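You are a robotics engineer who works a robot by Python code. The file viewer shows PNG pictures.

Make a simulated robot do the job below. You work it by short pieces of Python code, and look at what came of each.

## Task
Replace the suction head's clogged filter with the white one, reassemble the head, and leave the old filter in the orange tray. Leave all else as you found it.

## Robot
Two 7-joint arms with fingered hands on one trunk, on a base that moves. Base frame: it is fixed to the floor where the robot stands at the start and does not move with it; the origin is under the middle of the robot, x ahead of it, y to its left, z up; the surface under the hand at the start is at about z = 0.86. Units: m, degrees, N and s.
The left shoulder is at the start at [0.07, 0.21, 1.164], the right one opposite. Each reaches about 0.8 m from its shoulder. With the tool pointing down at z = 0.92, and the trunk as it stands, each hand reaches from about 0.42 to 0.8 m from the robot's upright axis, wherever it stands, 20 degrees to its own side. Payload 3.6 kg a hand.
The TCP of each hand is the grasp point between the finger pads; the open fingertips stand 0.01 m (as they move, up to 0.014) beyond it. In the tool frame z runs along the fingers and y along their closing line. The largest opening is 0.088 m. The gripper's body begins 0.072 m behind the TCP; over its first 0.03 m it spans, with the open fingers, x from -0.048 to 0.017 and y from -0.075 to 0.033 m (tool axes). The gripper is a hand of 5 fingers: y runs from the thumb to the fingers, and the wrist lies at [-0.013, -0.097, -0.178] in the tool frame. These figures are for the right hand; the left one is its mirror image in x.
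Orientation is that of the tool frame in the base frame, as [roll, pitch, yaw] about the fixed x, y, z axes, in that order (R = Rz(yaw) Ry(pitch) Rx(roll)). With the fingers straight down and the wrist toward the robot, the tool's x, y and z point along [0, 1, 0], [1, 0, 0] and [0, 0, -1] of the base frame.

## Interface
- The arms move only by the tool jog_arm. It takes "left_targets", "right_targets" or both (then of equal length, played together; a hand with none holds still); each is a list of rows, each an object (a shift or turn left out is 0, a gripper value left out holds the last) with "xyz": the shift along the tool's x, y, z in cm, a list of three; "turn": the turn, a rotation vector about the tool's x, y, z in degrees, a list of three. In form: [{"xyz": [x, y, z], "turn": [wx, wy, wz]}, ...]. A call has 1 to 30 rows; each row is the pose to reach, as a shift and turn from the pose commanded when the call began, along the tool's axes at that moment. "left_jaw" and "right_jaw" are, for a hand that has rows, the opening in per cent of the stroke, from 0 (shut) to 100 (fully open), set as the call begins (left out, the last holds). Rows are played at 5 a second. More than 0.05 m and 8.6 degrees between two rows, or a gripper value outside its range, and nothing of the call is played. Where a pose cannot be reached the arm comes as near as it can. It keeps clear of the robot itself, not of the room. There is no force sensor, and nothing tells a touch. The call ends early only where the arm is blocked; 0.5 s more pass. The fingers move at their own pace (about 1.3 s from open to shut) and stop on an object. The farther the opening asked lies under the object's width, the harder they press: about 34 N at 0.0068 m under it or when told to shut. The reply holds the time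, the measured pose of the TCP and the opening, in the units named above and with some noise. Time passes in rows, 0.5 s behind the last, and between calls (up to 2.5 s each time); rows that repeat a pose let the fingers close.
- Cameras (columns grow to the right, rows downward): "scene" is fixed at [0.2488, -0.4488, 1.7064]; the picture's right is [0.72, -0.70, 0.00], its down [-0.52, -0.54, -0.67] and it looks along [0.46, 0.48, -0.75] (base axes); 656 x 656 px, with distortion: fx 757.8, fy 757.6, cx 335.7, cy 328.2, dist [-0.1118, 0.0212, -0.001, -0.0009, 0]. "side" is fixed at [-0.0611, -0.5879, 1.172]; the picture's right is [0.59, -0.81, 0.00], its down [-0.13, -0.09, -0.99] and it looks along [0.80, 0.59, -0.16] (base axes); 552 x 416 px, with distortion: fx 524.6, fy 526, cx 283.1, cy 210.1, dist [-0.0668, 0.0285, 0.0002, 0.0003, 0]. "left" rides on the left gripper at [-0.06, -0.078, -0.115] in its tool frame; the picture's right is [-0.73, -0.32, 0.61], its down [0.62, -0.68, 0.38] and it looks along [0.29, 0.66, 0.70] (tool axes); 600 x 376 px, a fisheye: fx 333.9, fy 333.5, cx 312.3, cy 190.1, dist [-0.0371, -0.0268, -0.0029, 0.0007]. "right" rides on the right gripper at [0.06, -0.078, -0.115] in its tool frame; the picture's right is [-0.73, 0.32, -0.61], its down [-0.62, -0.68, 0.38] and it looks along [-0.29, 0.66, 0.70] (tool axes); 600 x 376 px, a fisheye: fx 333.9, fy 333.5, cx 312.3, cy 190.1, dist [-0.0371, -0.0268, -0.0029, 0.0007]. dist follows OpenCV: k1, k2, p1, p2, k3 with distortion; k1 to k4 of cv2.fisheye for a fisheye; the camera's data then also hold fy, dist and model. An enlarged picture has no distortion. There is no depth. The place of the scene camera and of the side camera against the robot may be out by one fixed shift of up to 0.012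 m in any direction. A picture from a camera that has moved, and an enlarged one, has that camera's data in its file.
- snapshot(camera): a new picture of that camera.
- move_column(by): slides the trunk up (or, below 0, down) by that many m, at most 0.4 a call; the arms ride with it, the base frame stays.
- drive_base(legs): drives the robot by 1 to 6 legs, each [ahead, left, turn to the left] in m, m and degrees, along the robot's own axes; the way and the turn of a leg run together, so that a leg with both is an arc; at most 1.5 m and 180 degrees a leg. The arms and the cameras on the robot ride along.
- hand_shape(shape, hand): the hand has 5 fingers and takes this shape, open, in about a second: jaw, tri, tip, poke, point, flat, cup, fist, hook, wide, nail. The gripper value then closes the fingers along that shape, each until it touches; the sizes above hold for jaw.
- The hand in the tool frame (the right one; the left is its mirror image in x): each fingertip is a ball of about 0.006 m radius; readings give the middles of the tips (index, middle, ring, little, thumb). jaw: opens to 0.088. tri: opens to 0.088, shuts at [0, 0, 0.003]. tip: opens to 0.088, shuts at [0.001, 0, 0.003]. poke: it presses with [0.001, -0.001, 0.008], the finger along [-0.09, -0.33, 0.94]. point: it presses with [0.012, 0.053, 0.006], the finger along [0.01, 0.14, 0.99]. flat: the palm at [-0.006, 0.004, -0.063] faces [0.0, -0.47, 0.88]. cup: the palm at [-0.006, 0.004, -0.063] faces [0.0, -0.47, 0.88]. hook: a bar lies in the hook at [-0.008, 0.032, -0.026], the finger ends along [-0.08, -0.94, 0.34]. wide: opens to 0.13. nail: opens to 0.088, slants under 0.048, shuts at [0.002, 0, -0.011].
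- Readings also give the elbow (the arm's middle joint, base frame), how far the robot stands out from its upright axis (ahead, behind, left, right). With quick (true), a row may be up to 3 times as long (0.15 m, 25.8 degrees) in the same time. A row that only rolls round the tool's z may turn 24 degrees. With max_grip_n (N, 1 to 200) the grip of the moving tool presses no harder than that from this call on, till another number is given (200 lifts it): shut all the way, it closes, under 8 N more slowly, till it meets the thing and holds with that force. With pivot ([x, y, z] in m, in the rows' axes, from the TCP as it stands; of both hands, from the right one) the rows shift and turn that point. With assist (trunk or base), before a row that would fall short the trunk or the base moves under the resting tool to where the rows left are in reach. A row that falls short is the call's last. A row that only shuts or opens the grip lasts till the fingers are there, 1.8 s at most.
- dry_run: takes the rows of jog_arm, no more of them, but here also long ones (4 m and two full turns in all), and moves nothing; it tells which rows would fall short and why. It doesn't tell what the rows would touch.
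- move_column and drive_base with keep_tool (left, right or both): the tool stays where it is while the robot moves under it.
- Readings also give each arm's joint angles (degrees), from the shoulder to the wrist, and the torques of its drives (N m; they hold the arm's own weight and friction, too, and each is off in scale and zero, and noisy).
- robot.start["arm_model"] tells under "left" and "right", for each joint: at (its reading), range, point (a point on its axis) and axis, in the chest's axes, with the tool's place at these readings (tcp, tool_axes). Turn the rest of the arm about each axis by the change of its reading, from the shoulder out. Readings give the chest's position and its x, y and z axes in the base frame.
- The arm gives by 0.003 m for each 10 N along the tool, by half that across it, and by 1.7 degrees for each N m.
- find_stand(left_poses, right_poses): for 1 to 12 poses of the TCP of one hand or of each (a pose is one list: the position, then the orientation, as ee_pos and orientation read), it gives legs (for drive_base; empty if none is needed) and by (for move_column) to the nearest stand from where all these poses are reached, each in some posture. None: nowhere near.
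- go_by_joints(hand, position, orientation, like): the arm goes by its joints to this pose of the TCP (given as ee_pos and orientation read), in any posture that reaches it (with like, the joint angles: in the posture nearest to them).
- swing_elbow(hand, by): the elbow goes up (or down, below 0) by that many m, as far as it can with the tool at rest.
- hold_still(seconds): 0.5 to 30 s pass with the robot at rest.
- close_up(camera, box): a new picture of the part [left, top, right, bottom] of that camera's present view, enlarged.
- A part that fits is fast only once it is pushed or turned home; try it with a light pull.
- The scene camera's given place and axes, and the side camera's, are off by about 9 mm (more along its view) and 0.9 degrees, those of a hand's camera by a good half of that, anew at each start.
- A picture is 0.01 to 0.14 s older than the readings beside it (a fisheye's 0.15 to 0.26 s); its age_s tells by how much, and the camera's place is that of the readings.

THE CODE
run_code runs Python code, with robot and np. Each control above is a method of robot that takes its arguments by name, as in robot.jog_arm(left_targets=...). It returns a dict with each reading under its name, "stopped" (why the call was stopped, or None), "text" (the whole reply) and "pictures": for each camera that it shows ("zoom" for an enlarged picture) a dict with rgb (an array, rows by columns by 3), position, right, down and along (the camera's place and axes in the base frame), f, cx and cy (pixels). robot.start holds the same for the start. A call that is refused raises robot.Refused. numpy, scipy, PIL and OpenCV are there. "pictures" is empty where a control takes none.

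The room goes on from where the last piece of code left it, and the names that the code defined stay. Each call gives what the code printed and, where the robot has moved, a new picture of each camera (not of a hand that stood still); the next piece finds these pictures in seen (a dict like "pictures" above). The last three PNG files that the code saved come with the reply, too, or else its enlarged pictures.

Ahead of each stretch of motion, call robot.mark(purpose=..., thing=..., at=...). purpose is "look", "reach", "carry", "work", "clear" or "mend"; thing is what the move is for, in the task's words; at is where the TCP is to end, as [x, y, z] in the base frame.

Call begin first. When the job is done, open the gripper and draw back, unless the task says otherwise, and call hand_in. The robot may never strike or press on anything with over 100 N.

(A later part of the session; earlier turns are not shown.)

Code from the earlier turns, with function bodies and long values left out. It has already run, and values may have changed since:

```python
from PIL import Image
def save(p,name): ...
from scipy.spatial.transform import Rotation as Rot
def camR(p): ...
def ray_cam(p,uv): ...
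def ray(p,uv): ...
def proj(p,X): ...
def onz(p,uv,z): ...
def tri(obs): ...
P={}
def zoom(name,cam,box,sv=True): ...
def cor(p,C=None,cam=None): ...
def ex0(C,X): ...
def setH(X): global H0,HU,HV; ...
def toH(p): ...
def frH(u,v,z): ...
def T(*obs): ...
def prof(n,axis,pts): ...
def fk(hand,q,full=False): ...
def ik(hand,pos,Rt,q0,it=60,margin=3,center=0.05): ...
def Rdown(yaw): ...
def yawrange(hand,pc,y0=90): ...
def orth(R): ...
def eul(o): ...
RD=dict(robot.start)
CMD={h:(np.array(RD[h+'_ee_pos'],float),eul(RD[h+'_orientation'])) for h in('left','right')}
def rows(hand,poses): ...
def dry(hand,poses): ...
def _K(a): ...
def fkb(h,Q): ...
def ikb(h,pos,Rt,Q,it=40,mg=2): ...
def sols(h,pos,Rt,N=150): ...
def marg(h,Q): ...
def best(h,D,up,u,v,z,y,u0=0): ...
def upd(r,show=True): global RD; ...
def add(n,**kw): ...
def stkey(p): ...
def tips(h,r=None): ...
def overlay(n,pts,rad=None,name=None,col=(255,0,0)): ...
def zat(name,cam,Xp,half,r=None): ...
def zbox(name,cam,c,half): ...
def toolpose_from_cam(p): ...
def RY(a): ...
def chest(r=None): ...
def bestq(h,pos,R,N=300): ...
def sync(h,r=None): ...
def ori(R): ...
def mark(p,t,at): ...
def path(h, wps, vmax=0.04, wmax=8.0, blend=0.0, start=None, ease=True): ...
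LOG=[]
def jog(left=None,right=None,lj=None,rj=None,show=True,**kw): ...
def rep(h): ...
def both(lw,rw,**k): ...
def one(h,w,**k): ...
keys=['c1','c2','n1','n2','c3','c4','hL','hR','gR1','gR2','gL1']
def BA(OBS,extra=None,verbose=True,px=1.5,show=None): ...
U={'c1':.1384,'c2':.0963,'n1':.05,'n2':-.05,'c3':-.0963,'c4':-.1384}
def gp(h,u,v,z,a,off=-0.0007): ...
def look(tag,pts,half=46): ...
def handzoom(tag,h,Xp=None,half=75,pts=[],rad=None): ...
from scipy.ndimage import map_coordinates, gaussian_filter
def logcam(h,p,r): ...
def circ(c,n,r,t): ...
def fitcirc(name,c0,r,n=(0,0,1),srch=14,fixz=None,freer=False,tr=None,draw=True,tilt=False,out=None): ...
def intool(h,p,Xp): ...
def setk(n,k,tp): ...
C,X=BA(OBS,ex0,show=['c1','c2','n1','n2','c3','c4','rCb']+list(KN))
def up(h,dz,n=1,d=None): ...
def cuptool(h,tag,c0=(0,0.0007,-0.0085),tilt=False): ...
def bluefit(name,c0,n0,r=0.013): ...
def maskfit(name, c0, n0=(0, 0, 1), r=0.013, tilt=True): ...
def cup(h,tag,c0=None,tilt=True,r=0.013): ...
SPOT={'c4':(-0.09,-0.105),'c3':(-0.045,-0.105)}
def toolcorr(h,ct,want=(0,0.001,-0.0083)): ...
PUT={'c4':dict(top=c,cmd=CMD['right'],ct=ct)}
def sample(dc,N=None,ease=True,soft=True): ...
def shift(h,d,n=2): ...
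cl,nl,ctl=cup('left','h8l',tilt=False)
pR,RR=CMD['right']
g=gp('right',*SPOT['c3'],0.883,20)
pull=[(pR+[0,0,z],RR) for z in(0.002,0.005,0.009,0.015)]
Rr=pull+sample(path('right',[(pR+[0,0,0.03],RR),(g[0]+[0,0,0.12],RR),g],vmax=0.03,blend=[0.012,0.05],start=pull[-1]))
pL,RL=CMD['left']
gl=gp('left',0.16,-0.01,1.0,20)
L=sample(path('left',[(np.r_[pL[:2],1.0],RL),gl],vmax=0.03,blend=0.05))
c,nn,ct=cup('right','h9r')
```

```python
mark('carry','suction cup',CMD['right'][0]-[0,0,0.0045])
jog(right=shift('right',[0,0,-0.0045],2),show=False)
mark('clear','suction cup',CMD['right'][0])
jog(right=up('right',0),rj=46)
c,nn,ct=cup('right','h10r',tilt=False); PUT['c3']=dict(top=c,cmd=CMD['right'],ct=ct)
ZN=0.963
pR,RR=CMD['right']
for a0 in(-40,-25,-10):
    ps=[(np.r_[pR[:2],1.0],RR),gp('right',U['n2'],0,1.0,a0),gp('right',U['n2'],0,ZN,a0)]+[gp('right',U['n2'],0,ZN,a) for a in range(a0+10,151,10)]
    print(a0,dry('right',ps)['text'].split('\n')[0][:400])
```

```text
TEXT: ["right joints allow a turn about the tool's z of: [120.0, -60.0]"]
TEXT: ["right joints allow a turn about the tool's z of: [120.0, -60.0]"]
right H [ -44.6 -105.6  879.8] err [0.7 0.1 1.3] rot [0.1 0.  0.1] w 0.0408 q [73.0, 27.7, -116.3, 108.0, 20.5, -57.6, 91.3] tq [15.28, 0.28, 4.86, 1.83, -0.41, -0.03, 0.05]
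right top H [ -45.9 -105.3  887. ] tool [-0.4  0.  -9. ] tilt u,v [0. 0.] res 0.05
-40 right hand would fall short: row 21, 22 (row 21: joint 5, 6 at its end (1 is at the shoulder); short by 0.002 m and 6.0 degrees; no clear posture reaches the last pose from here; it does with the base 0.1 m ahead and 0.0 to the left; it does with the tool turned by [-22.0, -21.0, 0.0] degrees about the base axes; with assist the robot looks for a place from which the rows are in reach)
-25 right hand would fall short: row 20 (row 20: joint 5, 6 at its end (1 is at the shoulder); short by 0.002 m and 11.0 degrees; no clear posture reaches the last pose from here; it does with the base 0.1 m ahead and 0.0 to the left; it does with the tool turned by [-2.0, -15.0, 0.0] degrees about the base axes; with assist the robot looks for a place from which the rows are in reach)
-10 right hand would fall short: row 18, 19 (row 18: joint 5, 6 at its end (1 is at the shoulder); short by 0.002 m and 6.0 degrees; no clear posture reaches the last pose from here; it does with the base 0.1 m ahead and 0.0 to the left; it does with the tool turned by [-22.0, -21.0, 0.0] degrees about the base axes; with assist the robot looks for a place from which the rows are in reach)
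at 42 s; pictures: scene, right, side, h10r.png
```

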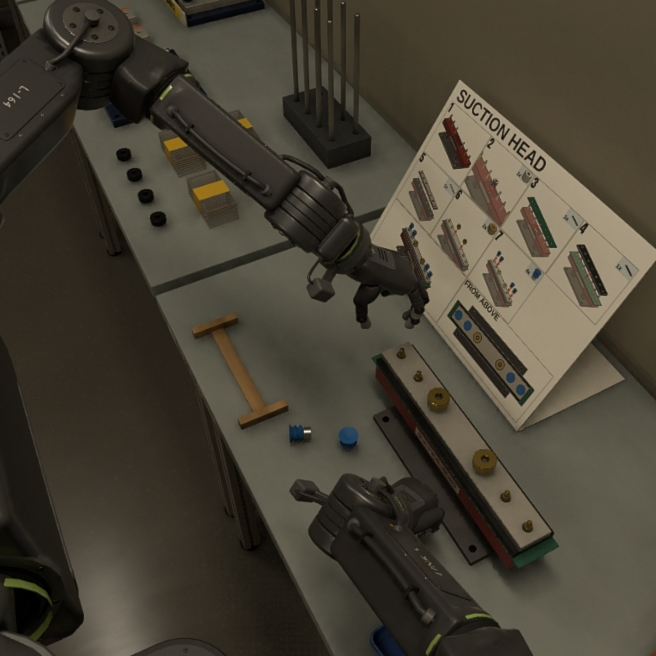

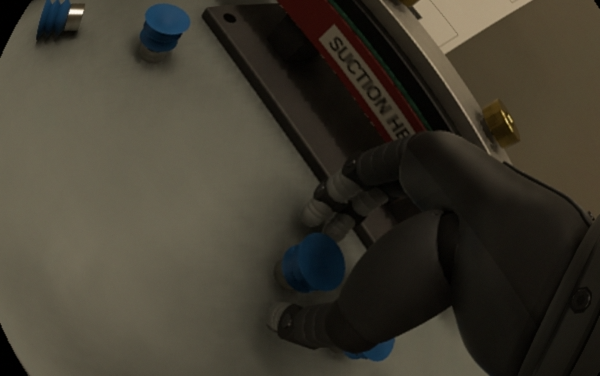

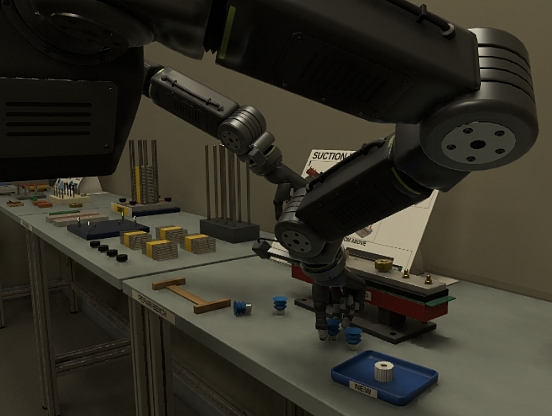

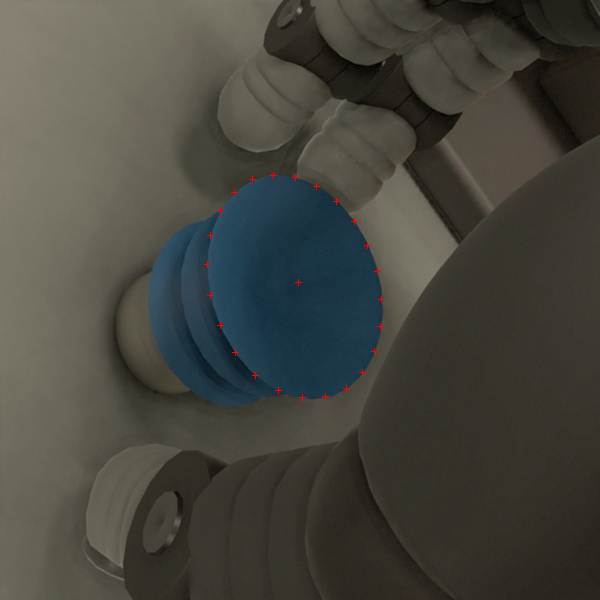

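```python
pR,RR=CMD['right']; g=gp('right',U['n2'],0,ZN,-30,off=0)
Rr=sample(path('right',[(np.r_[pR[:2],1.0],RY(0)),(g[0]+[0,0,0.037],g[1]),g],vmax=0.035,blend=[0.06,0.022]))
mark('reach','brass nut',g[0])
jog(right=Rr,rj=48)
def nutfit(name,c0,r=None,fixz=None,n=(0,0,1),tilt=False):
    if fixz is None: c,nn,e=maskfit(name,np.array(c0),r=r,n0=n,tilt=tilt)
    else: c,nn=np.array(c0),np.array(n,float)
    c,r2,nn,e=fitcirc(name,c,r or 0.0137,n=nn,srch=9,fixz=fixz,freer=fixz is not None,tilt=tilt,draw=False)
    p=cor(P[name]); img=gaussian_filter(np.asarray(p['rgb']).astype(float)**0.7,(1,1,0))
    t=np.linspace(0,2*np.pi,360,endpoint=False); rs=r2+np.arange(-0.0012,0.00121,0.00004)
    pts=np.array([proj(p,circ(c,nn,x,t)) for x in rs]); v=np.stack([map_coordinates(img[...,k],[pts[...,1],pts[...,0]],order=1,mode='nearest') for k in range(3)],-1)
    g=np.linalg.norm(np.gradient(v,axis=0),axis=2); re=rs[g.argmax(0)]-r2; w=np.minimum(g.max(0)/np.median(g.max(0)),1.5)
    hm={k:(w*re*np.exp(-1j*k*t)).sum()/w.sum()*2 for k in(10,11,12,13,14)}; k=12
    overlay(name,list(circ(c,nn,r2,t[::15]))+[c]+list(circ(c,nn,r2*1.08,(-np.angle(hm[k])+2*np.pi*np.arange(k))/k)))
    return c,r2,nn,e,(-np.degrees(np.angle(hm[k]))/k)%30,{k:round(abs(v)*1000,2) for k,v in hm.items()}
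zat('n1r','right',X['n2'],75); o=nutfit('n1r',frH(U['n2'],0,0.966),fixz=0.966); print(toH(o[0])*1000,o[1:],intool('right',P['n1r'],o[0])*1000)
zat('n1l','left',X['n1'],60); o=nutfit('n1l',frH(U['n1'],0,0.966),fixz=0.966); print(toH(o[0])*1000,o[1:])
```

```text
TEXT: ["right joints allow a turn about the tool's z of: [50.0, -70.0]"]
right H [-48.9  -0.6 963.4] err [ 1.1 -0.6  0.4] rot [-0.3  0.1 -0. ] w 0.0416 q [92.4, 9.2, -120.8, 87.8, 57.3, -75.4, 121.0] tq [19.31, 0.67, 4.28, 0.0, -0.4, -0.2, 0.06]
[-51.5804   0.0913 966.    ] (np.float64(0.014237991548458532), array([0., 0., 1.]), 0.6062727778160153, np.float64(5.829918328470048), {10: np.float64(0.4), 11: np.float64(0.08), 12: np.float64(0.17), 13: np.float64(0.2), 14: np.float64(0.19)}) [ 0.2323  2.0866 -1.9151]
[ 48.2521   0.316  966.    ] (np.float64(0.013568499205770402), array([0., 0., 1.]), 0.6579439208127413, np.float64(18.30083439539375), {10: np.float64(0.04), 11: np.float64(0.08), 12: np.float64(0.34), 13: np.float64(0.03), 14: np.float64(0.04)})
at 45 s; pictures: scene, right, side, n1r.png, n1l.png
```

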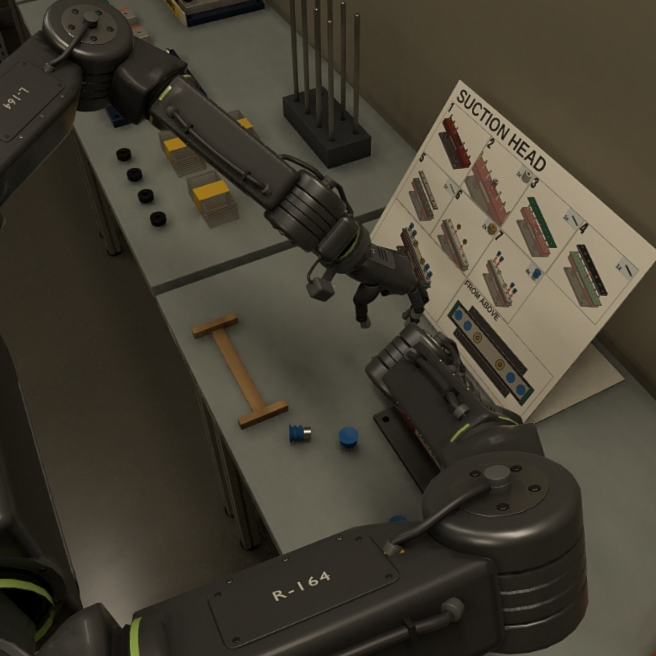

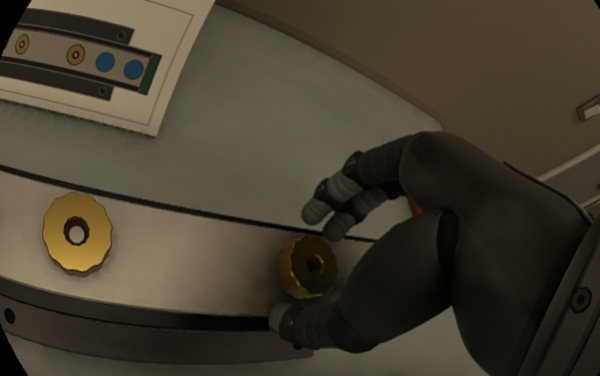

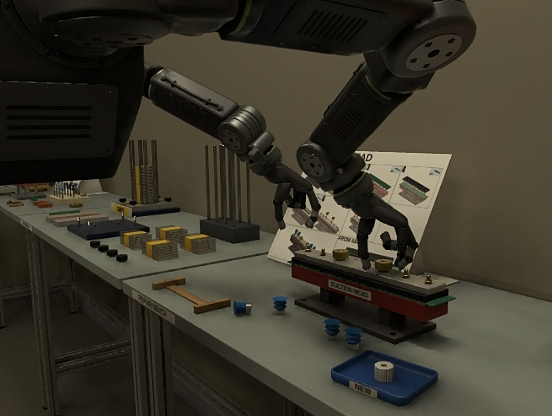

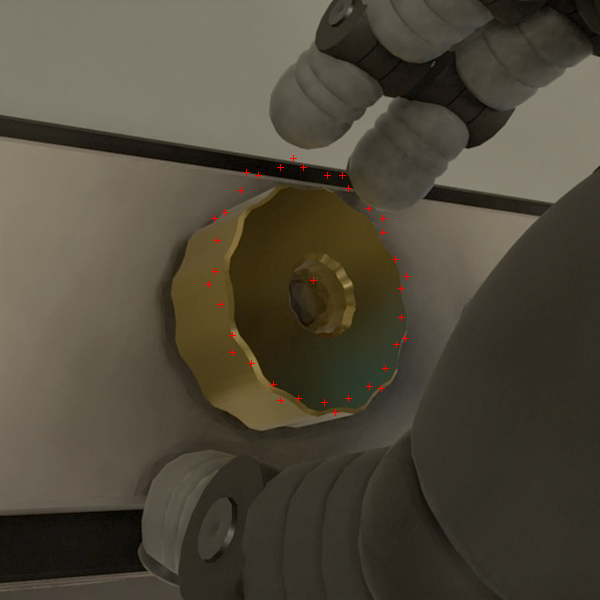

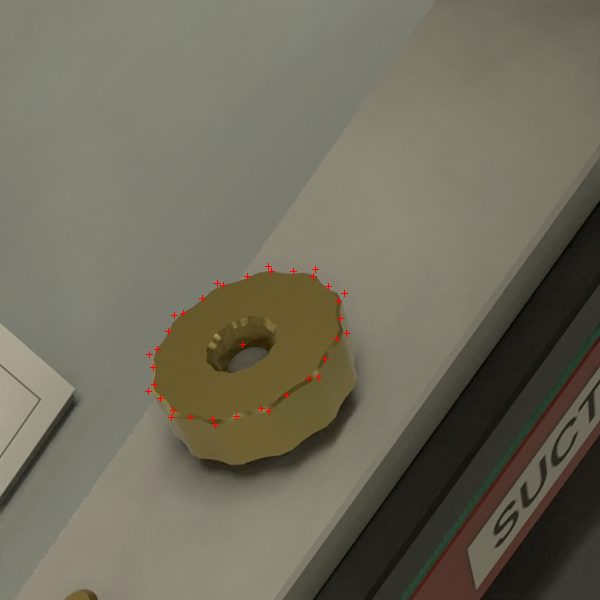

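```python
def nut(h,tag,c0,cam=None,half=75,tilt=False):
    cam=cam or h; zat(tag,cam,c0,half); c,r,nn,e,ph,hm=nutfit(tag,c0,r=0.0136,tilt=tilt)
    ct=intool(cam,P[tag],c) if cam in('left','right') else np.zeros(3)
    print(cam,'nut H',(toH(c)*1000).round(1),'tool',(ct*1000).round(1),'tilt',np.degrees(np.arcsin([nn@HU,nn@HV])).round(1),'res',round(e,2),'phase',round(ph,1),[float(hm[k]) for k in hm]); return c,nn,ct,ph
o=nut('right','n2r',frH(U['n2'],0,0.966))
zat('nref2','side',frH(U['n2'],0,0.966),23); overlay('nref2',[]); zat('nref1','side',frH(U['n1'],0,0.966),23); overlay('nref1',[])
```

```text
right nut H [-53.2  -1.4 965.4] tool [-1.9  1.6 -1.3] tilt [0. 0.] res 0.58 phase 17.5 [0.11, 0.14, 0.18, 0.06, 0.1]
at 45 s; pictures: n2r.png, nref2.png, nref1.png
```

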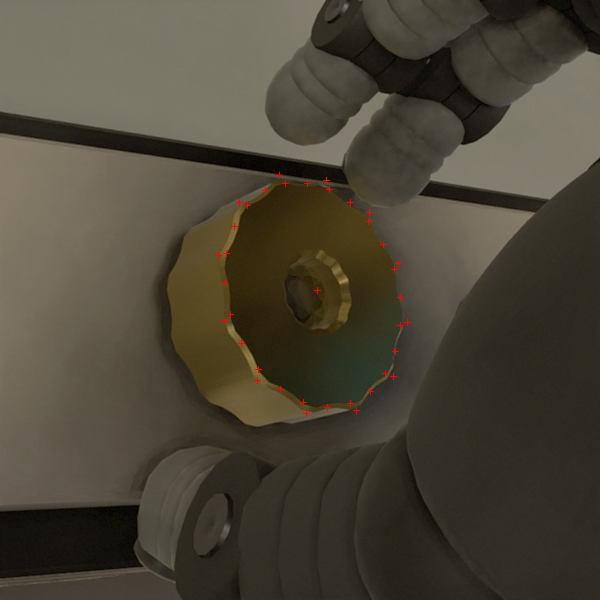

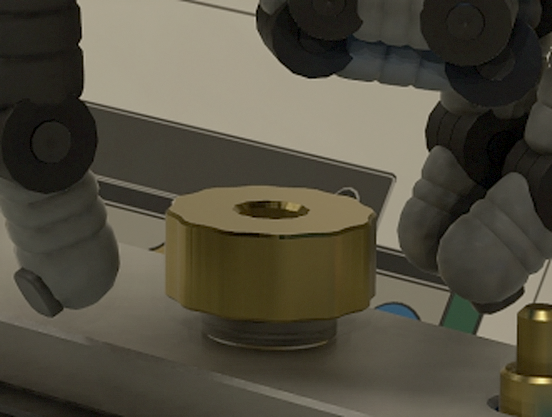

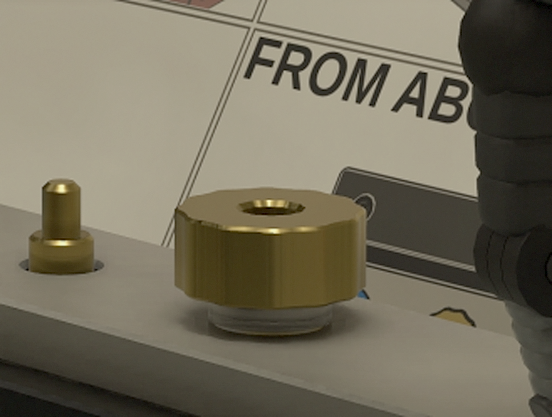

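```python
def jog(left=None,right=None,lj=None,rj=None,show=True,**kw):
    a={}; N=max(len(left or []),len(right or []))
    for h,ps,j in(('left',left,lj),('right',right,rj)):
        if ps:
            ps=list(ps)+[ps[-1]]*(N-len(ps)); a[h+'_targets']=rows(h,ps)
            if j is not None: a[h+'_jaw']=float(j)
    r=robot.jog_arm(**a,**kw); LOG.append(r['text'])
    for h,ps in(('left',left),('right',right)):
        if ps: CMD[h]=(np.array(ps[-1][0],float),ps[-1][1])
    upd(r,False)
    known=('time','left_','right_','trunk tr','robot x','stands','chest','left joints allow','right joints allow')
    ex=[l for l in r['text'].split('\n') if not l.startswith(known)]
    if ex: print('TEXT:',ex)
    if show:
        for h,ps in(('left',left),('right',right)):
            if ps: rep(h)
    return r
def turn(h,deg,dz=0,step=20,d=None):
    p,R=CMD[h]; n=int(np.ceil(abs(deg)/step-1e-9)); d=np.array([0,0,dz]) if d is None else np.array(d)
    return [(p+d*(i+1)/n,Rot.from_euler('z',deg*(i+1)/n,degrees=True).as_matrix()@R) for i in range(n)]
mark('work','brass nut',CMD['right'][0])
jog(right=shift('right',CMD['right'][1]@np.array([-0.0006,0,0]),1)*4,rj=0,max_grip_n=25)
print(RD['right_fingertips'])
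jog(right=turn('right',75,step=15))
print(RD['right_fingertips'])
o=nut('right','n3r',frH(U['n2'],0,0.966))
zat('n3d','side',frH(U['n2'],0,0.966),23); overlay('n3d',[])
zoom('n3e','side',[280,210,470,353],sv=False); overlay('n3e',[X[k] for k in keys])
```

```text
right H [-51.2  -0.5 962.2] err [-0.7 -0.2 -0.8] rot [-0.4  0.1 -0. ] w 0.0115 q [92.4, 9.3, -120.9, 88.1, 56.9, -75.5, 121.3] tq [19.75, -0.61, 5.91, -0.14, -0.68, 0.19, 0.07]
[[0.0091, 0.0108, 0.0021], [-0.0096, 0.0119, 0.0033], [-0.0203, -0.0043, -0.0542], [-0.0294, -0.006, -0.0578], [-0.0089, -0.0104, -0.0006]]
right H [-55.1   1.9 961.6] err [-4.6  2.2 -1.4] rot [-0.3  0.2 -0.1] w 0.0129 q [96.5, 24.2, -127.1, 91.5, 66.5, -22.9, 42.1] tq [17.99, -3.11, 6.7, 1.84, 0.35, 1.14, 0.22]
[[0.0052, 0.0127, 0.0035], [-0.0084, 0.0105, 0.0019], [-0.0205, -0.0045, -0.0555], [-0.0305, -0.0047, -0.0605], [-0.0048, -0.0104, 0.0013]]
right nut H [-49.6   2.5 963.7] tool [ 2.3  3.8 -1.9] tilt [0. 0.] res 0.5 phase 11.3 [0.14, 0.11, 0.19, 0.12, 0.1]
at 49 s; pictures: scene, right, side, n3r.png, n3d.png, n3e.png
```

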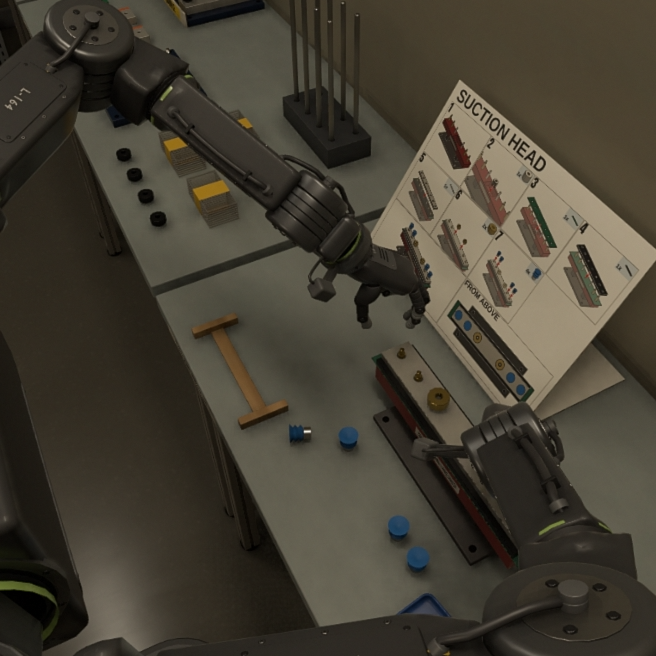

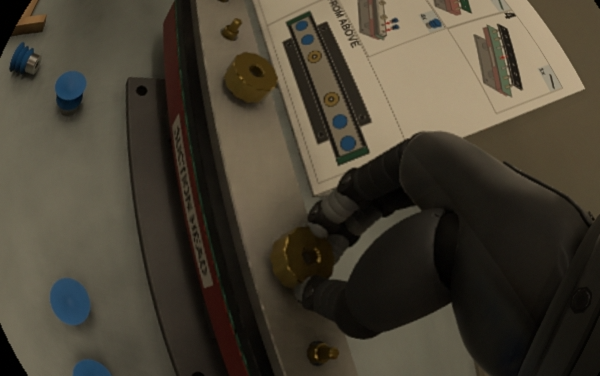

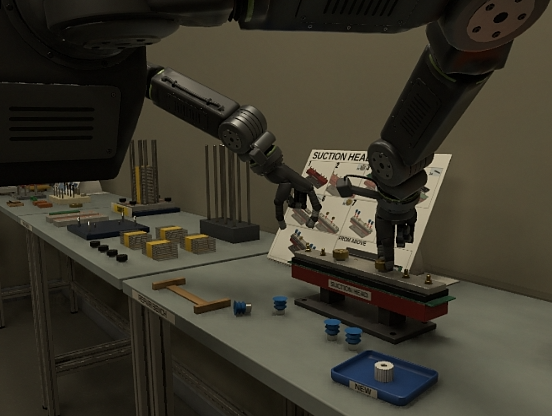

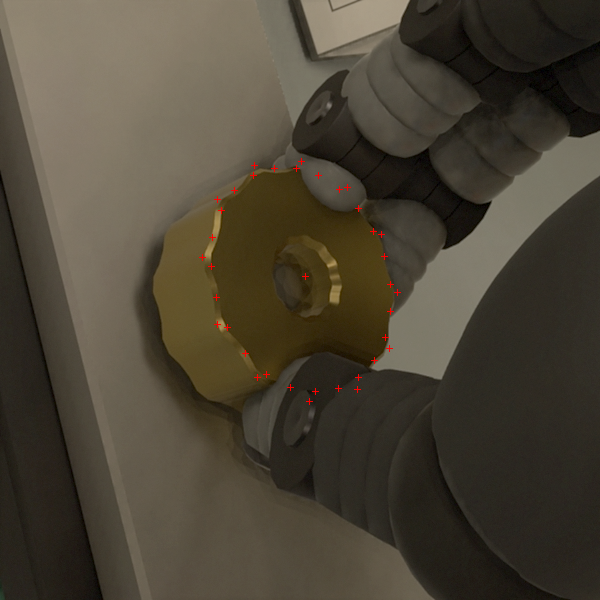

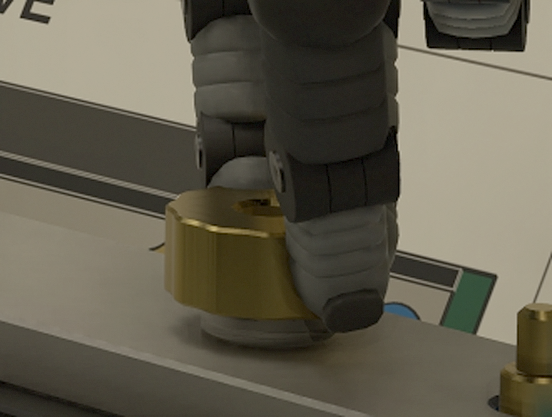

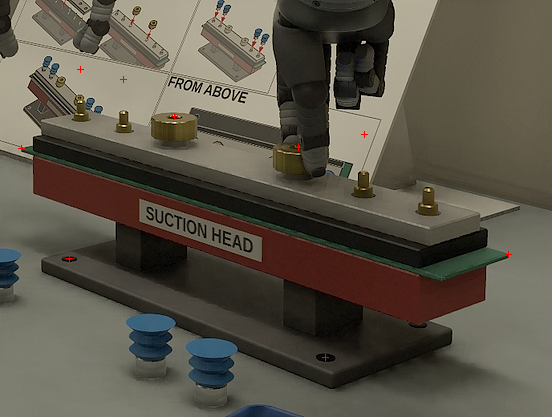

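```python
def side_by_side(names,box,name,sc=3,g=0.55):
    ims=[Image.fromarray(np.asarray(P[n]['rgb']).astype('uint8')).point(lambda a:int(255*(a/255)**g)).crop(box) for n in names]
    w,h=ims[0].size; out=Image.new('RGB',(w*sc,h*sc*len(ims)))
    for i,im in enumerate(ims): out.paste(im.resize((w*sc,h*sc),Image.BICUBIC),(0,i*h*sc))
    out.save(name+'.png')
side_by_side(['nref2','n3d'],(140,170,410,360),'cmp',sc=3)
zat('n3l','left',frH(U['n2'],0,0.962),25); overlay('n3l',[])
zat('n3rr','right',frH(U['n2'],0,0.962),45); overlay('n3rr',tips('right')[[0,1,4]],0.006)
print(LOG[-1])
```

```text
time: 49.3
left_ee_pos: [0.7448, -0.0212, 1.0005]
left_orientation: [180.0, 0.0, 53.9]
left_width: 0.041
left_shape: tri
left_fingertips: [[-0.0072, 0.0258, 0.0033], [0.0075, 0.0257, 0.0028], [0.0214, -0.0059, -0.0468], [0.0309, -0.0075, -0.0521], [-0.0009, -0.027, 0.0032]]
left_joint angles: [99.5, 49.3, -122.9, 108.2, 51.4, -38.8, 61.8]
left_joint torques: [11.08, -0.55, 5.93, -1.05, -0.34, 0.18, 0.06]
left_elbow: [0.5704, 0.2916, 1.3105]
right_ee_pos: [0.6963, -0.2301, 0.9616]
right_orientation: [-179.7, 0.2, 118.8]
right_width: 0.0129
right_shape: tri
right_fingertips: [[0.0052, 0.0127, 0.0035], [-0.0084, 0.0105, 0.0019], [-0.0205, -0.0045, -0.0555], [-0.0305, -0.0047, -0.0605], [-0.0048, -0.0104, 0.0013]]
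right_joint angles: [96.5, 24.2, -127.1, 91.5, 66.5, -22.9, 42.1]
right_joint torques: [17.99, -3.11, 6.7, 1.84, 0.35, 1.14, 0.22]
right_elbow: [0.4279, -0.4385, 1.3052]
right joints allow a turn about the tool's z of: [130.0, 0.0]
trunk travel left (down, up): [-0.828, 0.112]
robot x, y, heading: [0.1682, -0.0358, -16.4]
stands out: [0.609, 0.267, 0.503, 0.392]
chest position: [0.1768, -0.0375, 1.2895]
chest axes: [[0.9588, -0.284, -0.0046], [0.284, 0.9588, 0.0005], [0.0043, -0.0018, 1.0]]
at 49 s; pictures: cmp.png, n3l.png, n3rr.png
```

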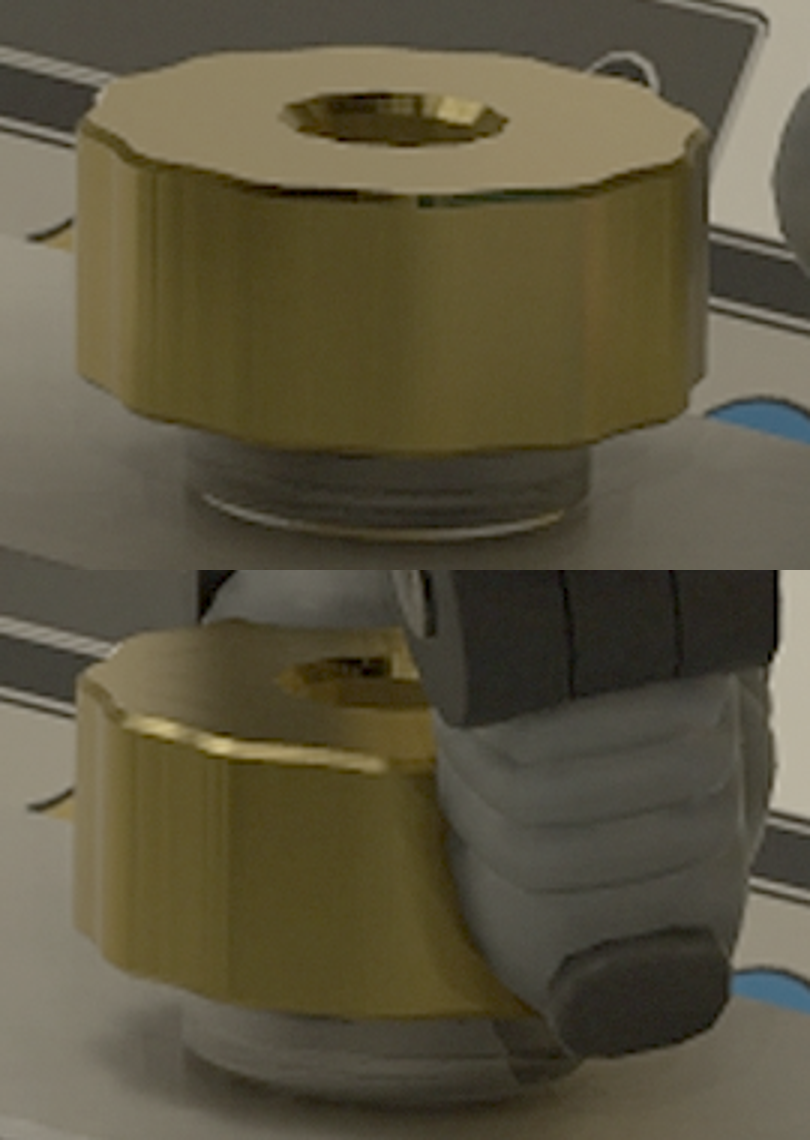

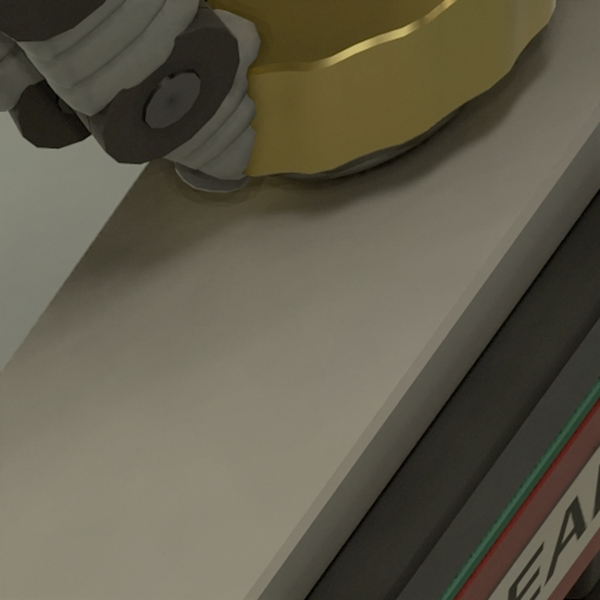

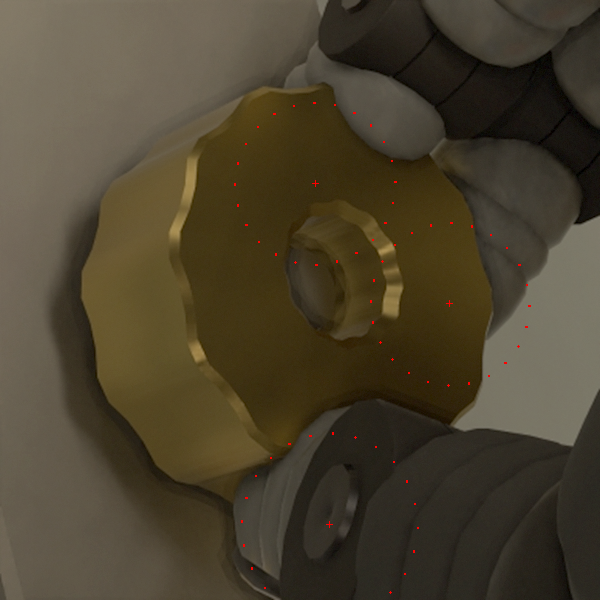

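```python
mark('work','brass nut',CMD['right'][0])
jog(right=up('right',0),rj=48)
print(RD['right_fingertips'])
o=nut('right','n4r',frH(U['n2'],0,0.966))
jog(right=turn('right',-75,step=19))
jog(right=up('right',0),rj=0,max_grip_n=8)
print(RD['right_fingertips'])
o=nut('right','n5r',frH(U['n2'],0,0.966))
zat('n5d','side',frH(U['n2'],0,0.966),23); side_by_side(['nref2','n5d'],(40,150,540,360),'cmp',sc=2)
```

```text
right H [-50.4   0.2 963.4] err [0.1 0.5 0.4] rot [-0.   0.1  0.1] w 0.0437 q [96.6, 24.1, -127.1, 91.4, 67.1, -22.7, 41.7] tq [18.53, -0.77, 4.95, -0.42, -0.11, 0.21, -0.02]
[[0.0081, 0.0275, 0.0025], [-0.0057, 0.0278, 0.0032], [-0.0211, -0.0065, -0.0474], [-0.0301, -0.0075, -0.0518], [-0.0008, -0.0279, 0.0022]]
right nut H [-50.1   2.4 963.9] tool [-0.8  2.9  0.1] tilt [0. 0.] res 0.84 phase 13.1 [0.07, 0.06, 0.31, 0.02, 0.01]
right H [-50.1  -1.2 964.6] err [ 0.5 -0.9  1.6] rot [ 0.1 -0.2  0.1] w 0.0431 q [89.6, 10.6, -118.3, 88.0, 54.0, -76.8, 120.4] tq [19.36, -0.35, 4.21, -0.43, -0.37, -0.21, 0.03]
right H [-50.3  -0.7 964.7] err [ 0.2 -0.4  1.7] rot [-0.  -0.1  0.1] w 0.021 q [89.7, 10.5, -118.3, 87.9, 54.1, -76.9, 120.4] tq [18.44, -0.41, 4.8, 0.78, -0.19, -0.05, 0.12]
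[[0.0065, 0.0158, 0.0045], [-0.0067, 0.0151, 0.0042], [-0.0213, -0.006, -0.0486], [-0.0295, -0.0069, -0.0536], [-0.0005, -0.0182, 0.0019]]
right nut H [-53.8   0.3 963.4] tool [-0.3  2.   0.1] tilt [0. 0.] res 0.69 phase 13.3 [0.14, 0.2, 0.26, 0.1, 0.08]
at 55 s; pictures: scene, right, side, n4r.png, n5r.png, cmp.png
```

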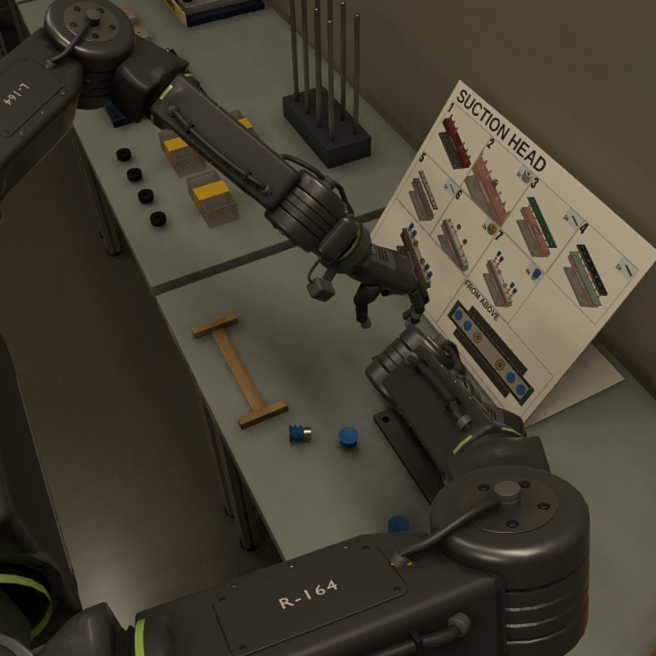

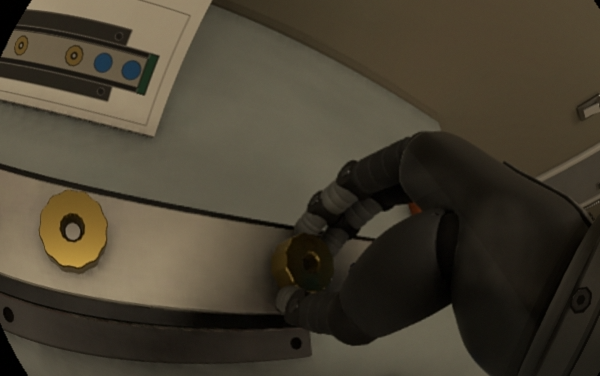

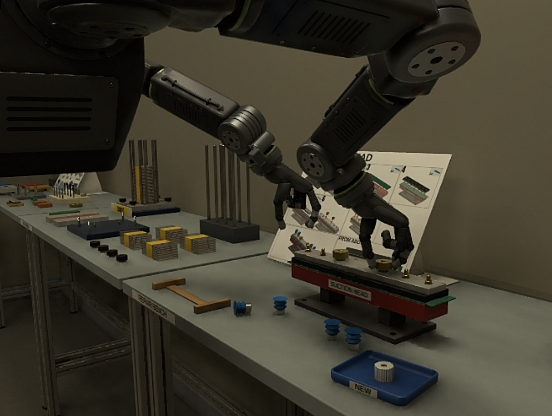

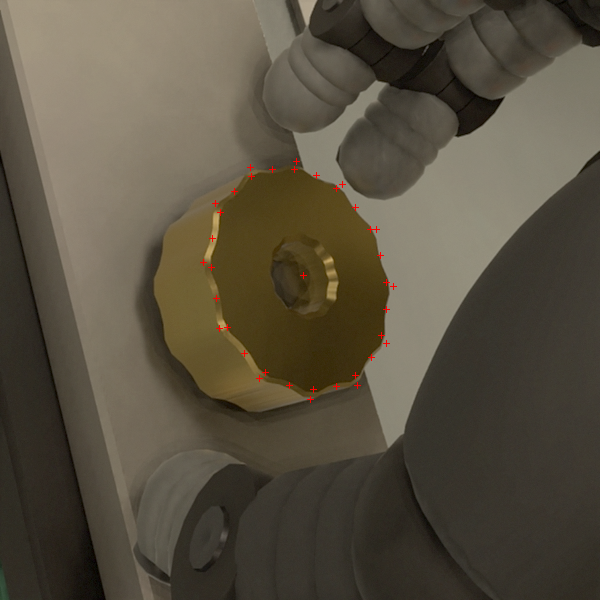

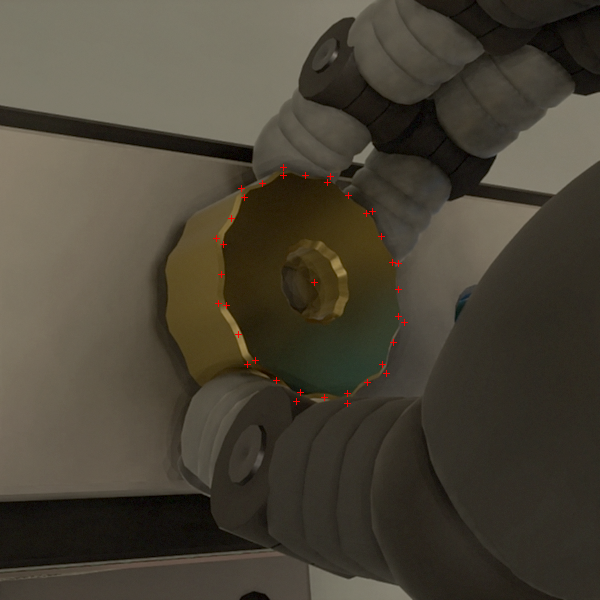

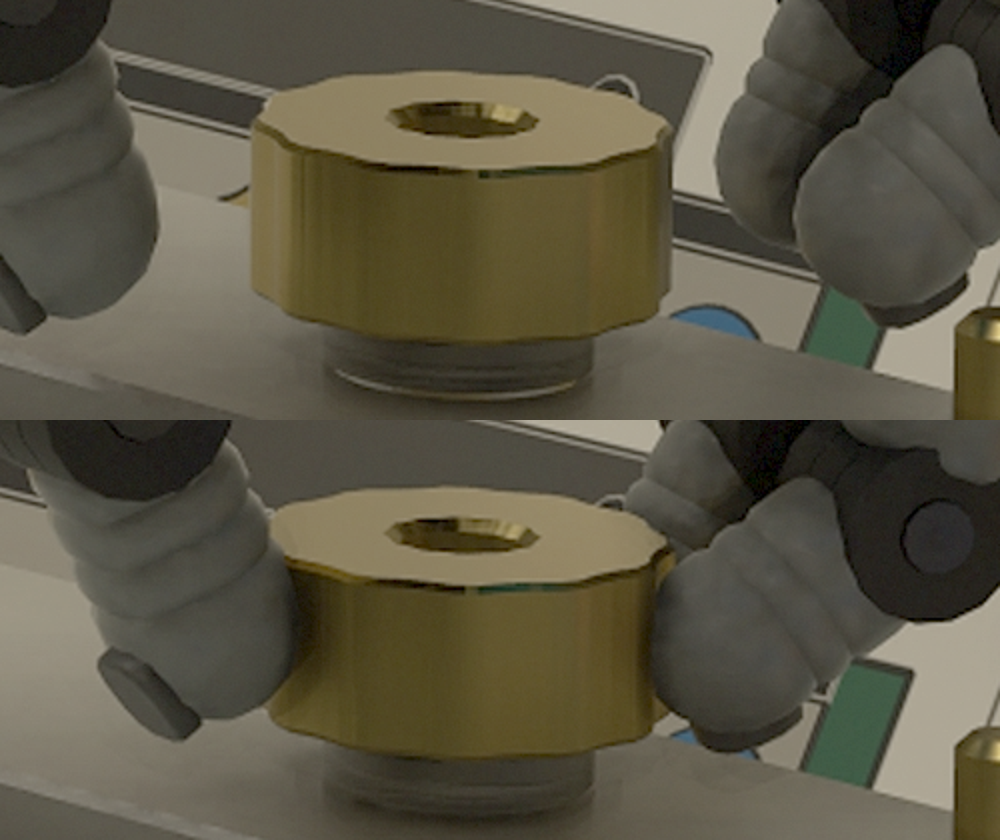

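```python
def nutz(k,tag='nz'):
    ref=P['nref'+k[1]]; zat(tag,'side',frH(U[k],0,0.966),23) if False else None
    p=zoom(tag,'side',NBOX[k],sv=False)
    def prof(q):
        a=np.asarray(q['rgb']).astype(float)[:,255:290].mean(1); a=(a[:,0]-a[:,2])/(a.sum(1)+1); return gaussian_filter(a,1.0)
    a,b=prof(ref),prof(p); y0,y1=170,335; sc=[]
    for s in range(-10,150):
        lo=max(y0,s); sc.append(np.corrcoef(a[lo:y1],b[lo-s:y1-s])[0,1])
    i=int(np.nanargmax(sc)); pxmm=np.linalg.norm(np.diff(proj(cor(ref),[frH(U[k],0,0.96),frH(U[k],0,0.961)]),axis=0))
    return (i-10)/pxmm,sc[i]
def findbox(k):
    base=robot.snapshot(camera='side')['pictures']['side']; u,v=proj(cor(dict(base,cam='side')),frH(U[k],0,0.966))[0]; half=23; hv=half*416/552
    return [round(u-half),round(v-hv),round(u+half),round(v+hv)]
NBOX={k:findbox(k) for k in('n1','n2')}
print(nutz('n2'),P['nz']['cx'],P['nref2']['cx'])
def roll(h,deg,dz=0,lead=0,step=23):
    p,R=CMD[h]; n=int(np.ceil(abs(deg)/step+0.6)); w=np.ones(n); w[0]=0.7; w[-1]=0.7; s=np.cumsum(w)/w.sum()
    return [(p,R)]*lead+[(p+np.array([0,0,dz])*x,Rot.from_euler('z',deg*x,degrees=True).as_matrix()@R) for x in s]
TURN={'n2':75,'n1':0}
mark('work','brass nut',CMD['right'][0])
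jog(right=roll('right',150,0.0003)); TURN['n2']+=150
print(RD['right_fingertips']); o=nut('right','n6r',frH(U['n2'],0,0.967))
jog(right=roll('right',-150,0,lead=1),rj=46)
print(nutz('n2')); side_by_side(['nref2','nz'],(40,100,540,360),'cmp',sc=2)
o=nut('right','n7r',frH(U['n2'],0,0.967))
```

```text
(np.float64(0.276511967385077), np.float64(0.9889269337175864)) -927.4 -927.4
right H [-49.6   0.8 963.4] err [0.9 1.1 0.1] rot [ 0.2  0.  -0.2] w 0.0225 q [76.5, 12.0, -96.3, 45.5, 125.4, -74.8, -96.3] tq [21.07, 0.94, 3.31, 0.01, -0.08, -0.24, -0.04]
[[0.0082, 0.0155, 0.0028], [-0.0072, 0.0153, 0.0033], [-0.0219, -0.0046, -0.0552], [-0.0307, -0.0053, -0.0587], [0.001, -0.0174, 0.0022]]
right nut H [-47.2  -1.  965.4] tool [-0.1  2.4 -0.7] tilt [0. 0.] res 0.72 phase 4.0 [0.15, 0.02, 0.24, 0.05, 0.07]
right H [-51.    0.6 962.6] err [-0.5  0.9 -0.7] rot [-0.1  0.1 -0. ] w 0.0399 q [89.2, 10.8, -117.0, 87.8, 53.9, -77.8, 119.4] tq [19.38, -0.32, 4.6, 0.04, -0.35, -0.21, 0.07]
(np.float64(0.829535902155231), np.float64(0.9938459116999292))
right nut H [-52.9   0.3 964.9] tool [-1.3  1.8 -2.2] tilt [0. 0.] res 0.74 phase 3.6 [0.08, 0.14, 0.18, 0.18, 0.08]
at 61 s; pictures: scene, right, side, n6r.png, cmp.png, n7r.png
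```

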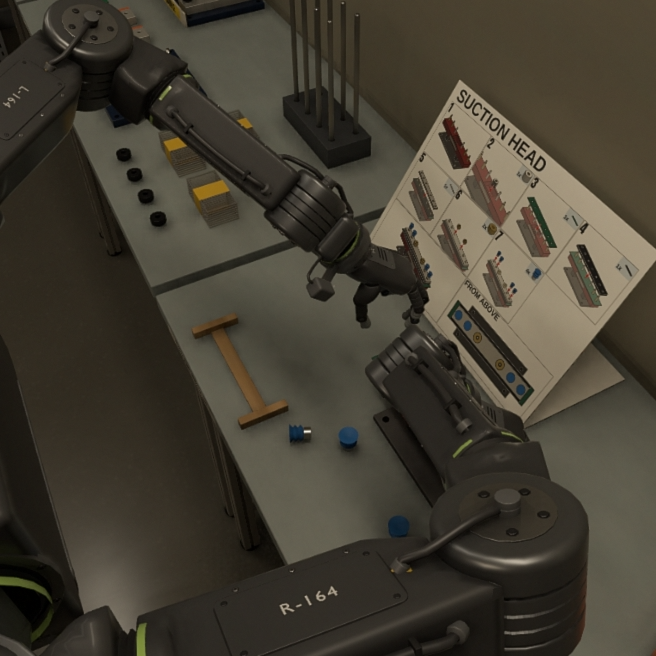

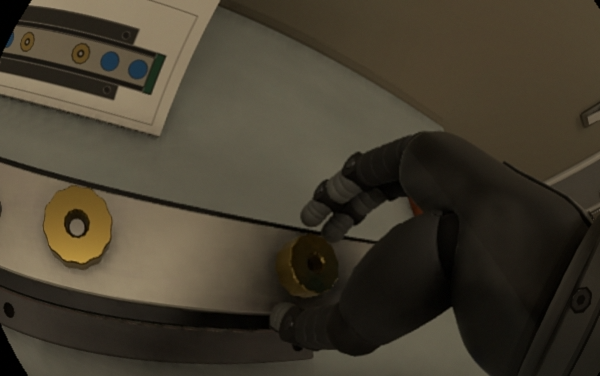

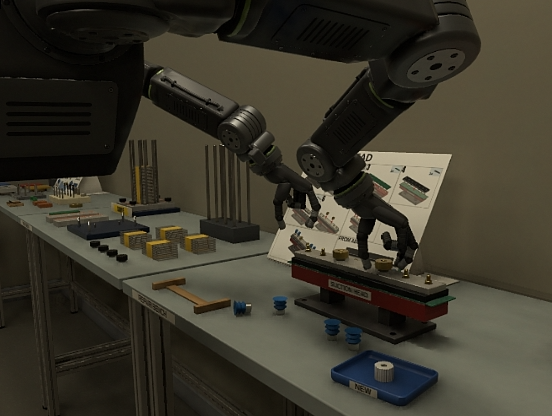

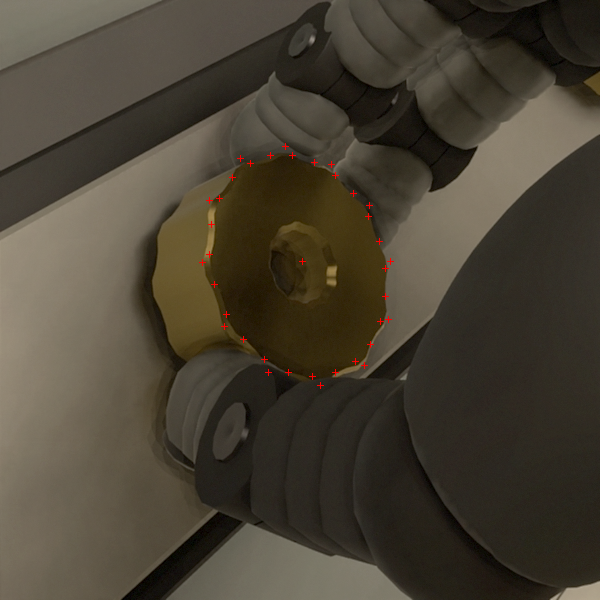

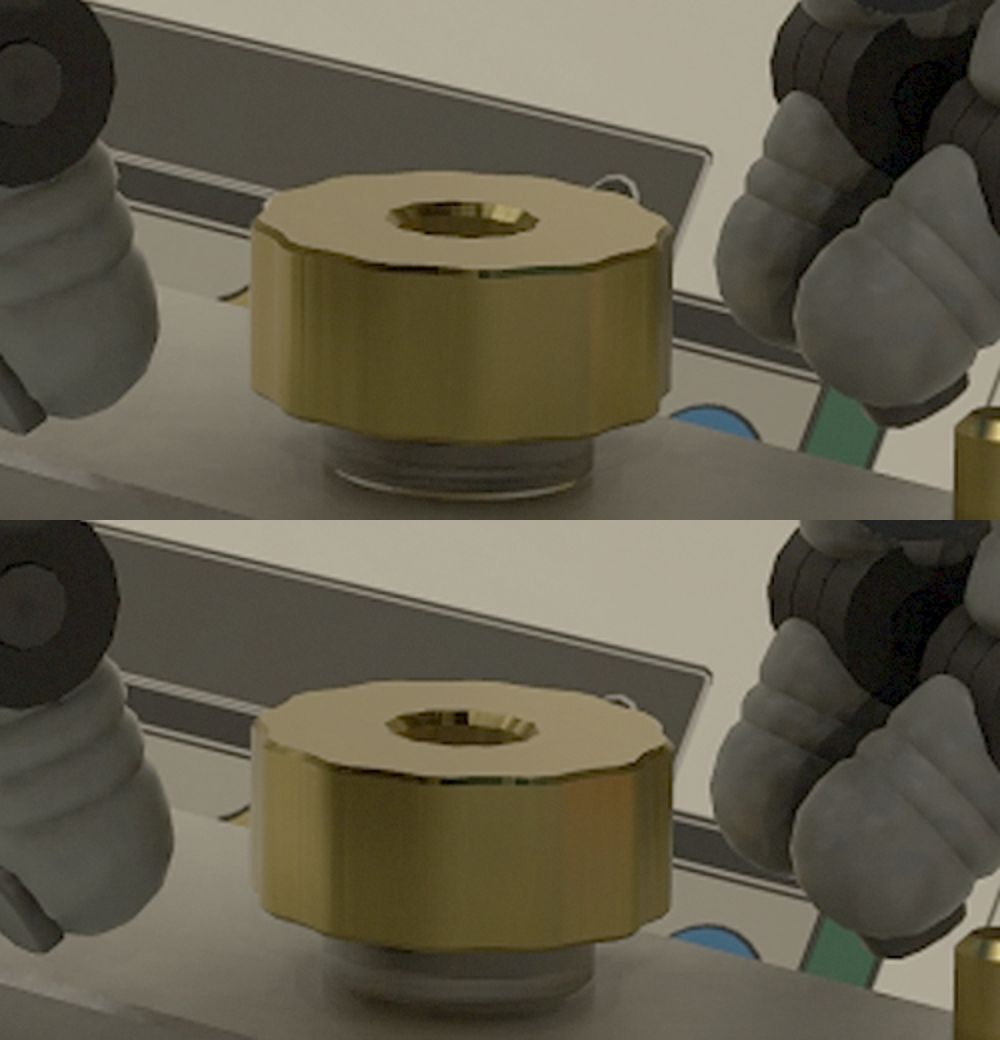

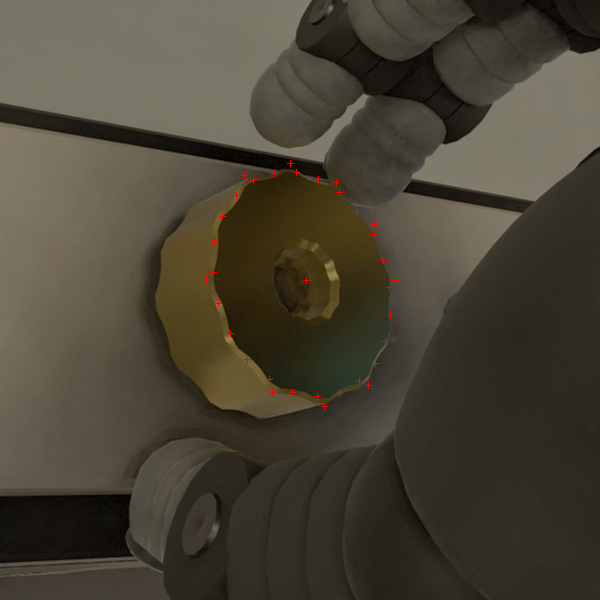

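```python
NZ={'n2':0.83,'n1':0.0}
def unscrew(h,k,nmax,deg=150,bias=0.0016,grip=8):
    for i in range(nmax):
        jog(**{h:up(h,0),h[0]+'j':0},max_grip_n=grip,show=False)
        r=jog(**{h:roll(h,deg,0.00058+bias)},show=False); TURN[k]+=deg
        z,s=nutz(k); print(k,'turn',TURN[k],'rise',round(z,2),round(s,3),'w',RD[h+'_width'],'err',((toH(RD[h+'_ee_pos'])-toH(CMD[h][0]))*1000).round(1))
        dz=z-NZ[k]; NZ[k]=z
        if r['stopped'] or dz>1.3 or dz<0.25 or s<0.85: return 'check'
        jog(**{h:roll(h,-deg,-bias,lead=1),h[0]+'j':46},show=False)
    return 'more'
mark('work','brass nut',CMD['right'][0])
print(unscrew('right','n2',3)); rep('right'); side_by_side(['nref2','nz'],(40,100,540,360),'cmp',sc=2)
```

```text
n2 turn 375 rise 1.38 0.93 w 0.0195 err [0.3 0.1 0.3]
n2 turn 525 rise 1.94 0.935 w 0.0179 err [ 0.2  1.  -0.7]
n2 turn 675 rise 2.35 0.936 w 0.0197 err [ 1.1  0.1 -1.2]
more
right H [-49.3  -0.9 965.9] err [ 1.2 -0.6  0.9] rot [ 0.   0.3 -0. ] w 0.04 q [90.7, 10.6, -118.2, 88.2, 55.5, -77.0, 119.8] tq [19.15, -0.14, 4.31, -0.35, -0.35, -0.21, 0.07]
at 84 s; pictures: scene, side, cmp.png
```

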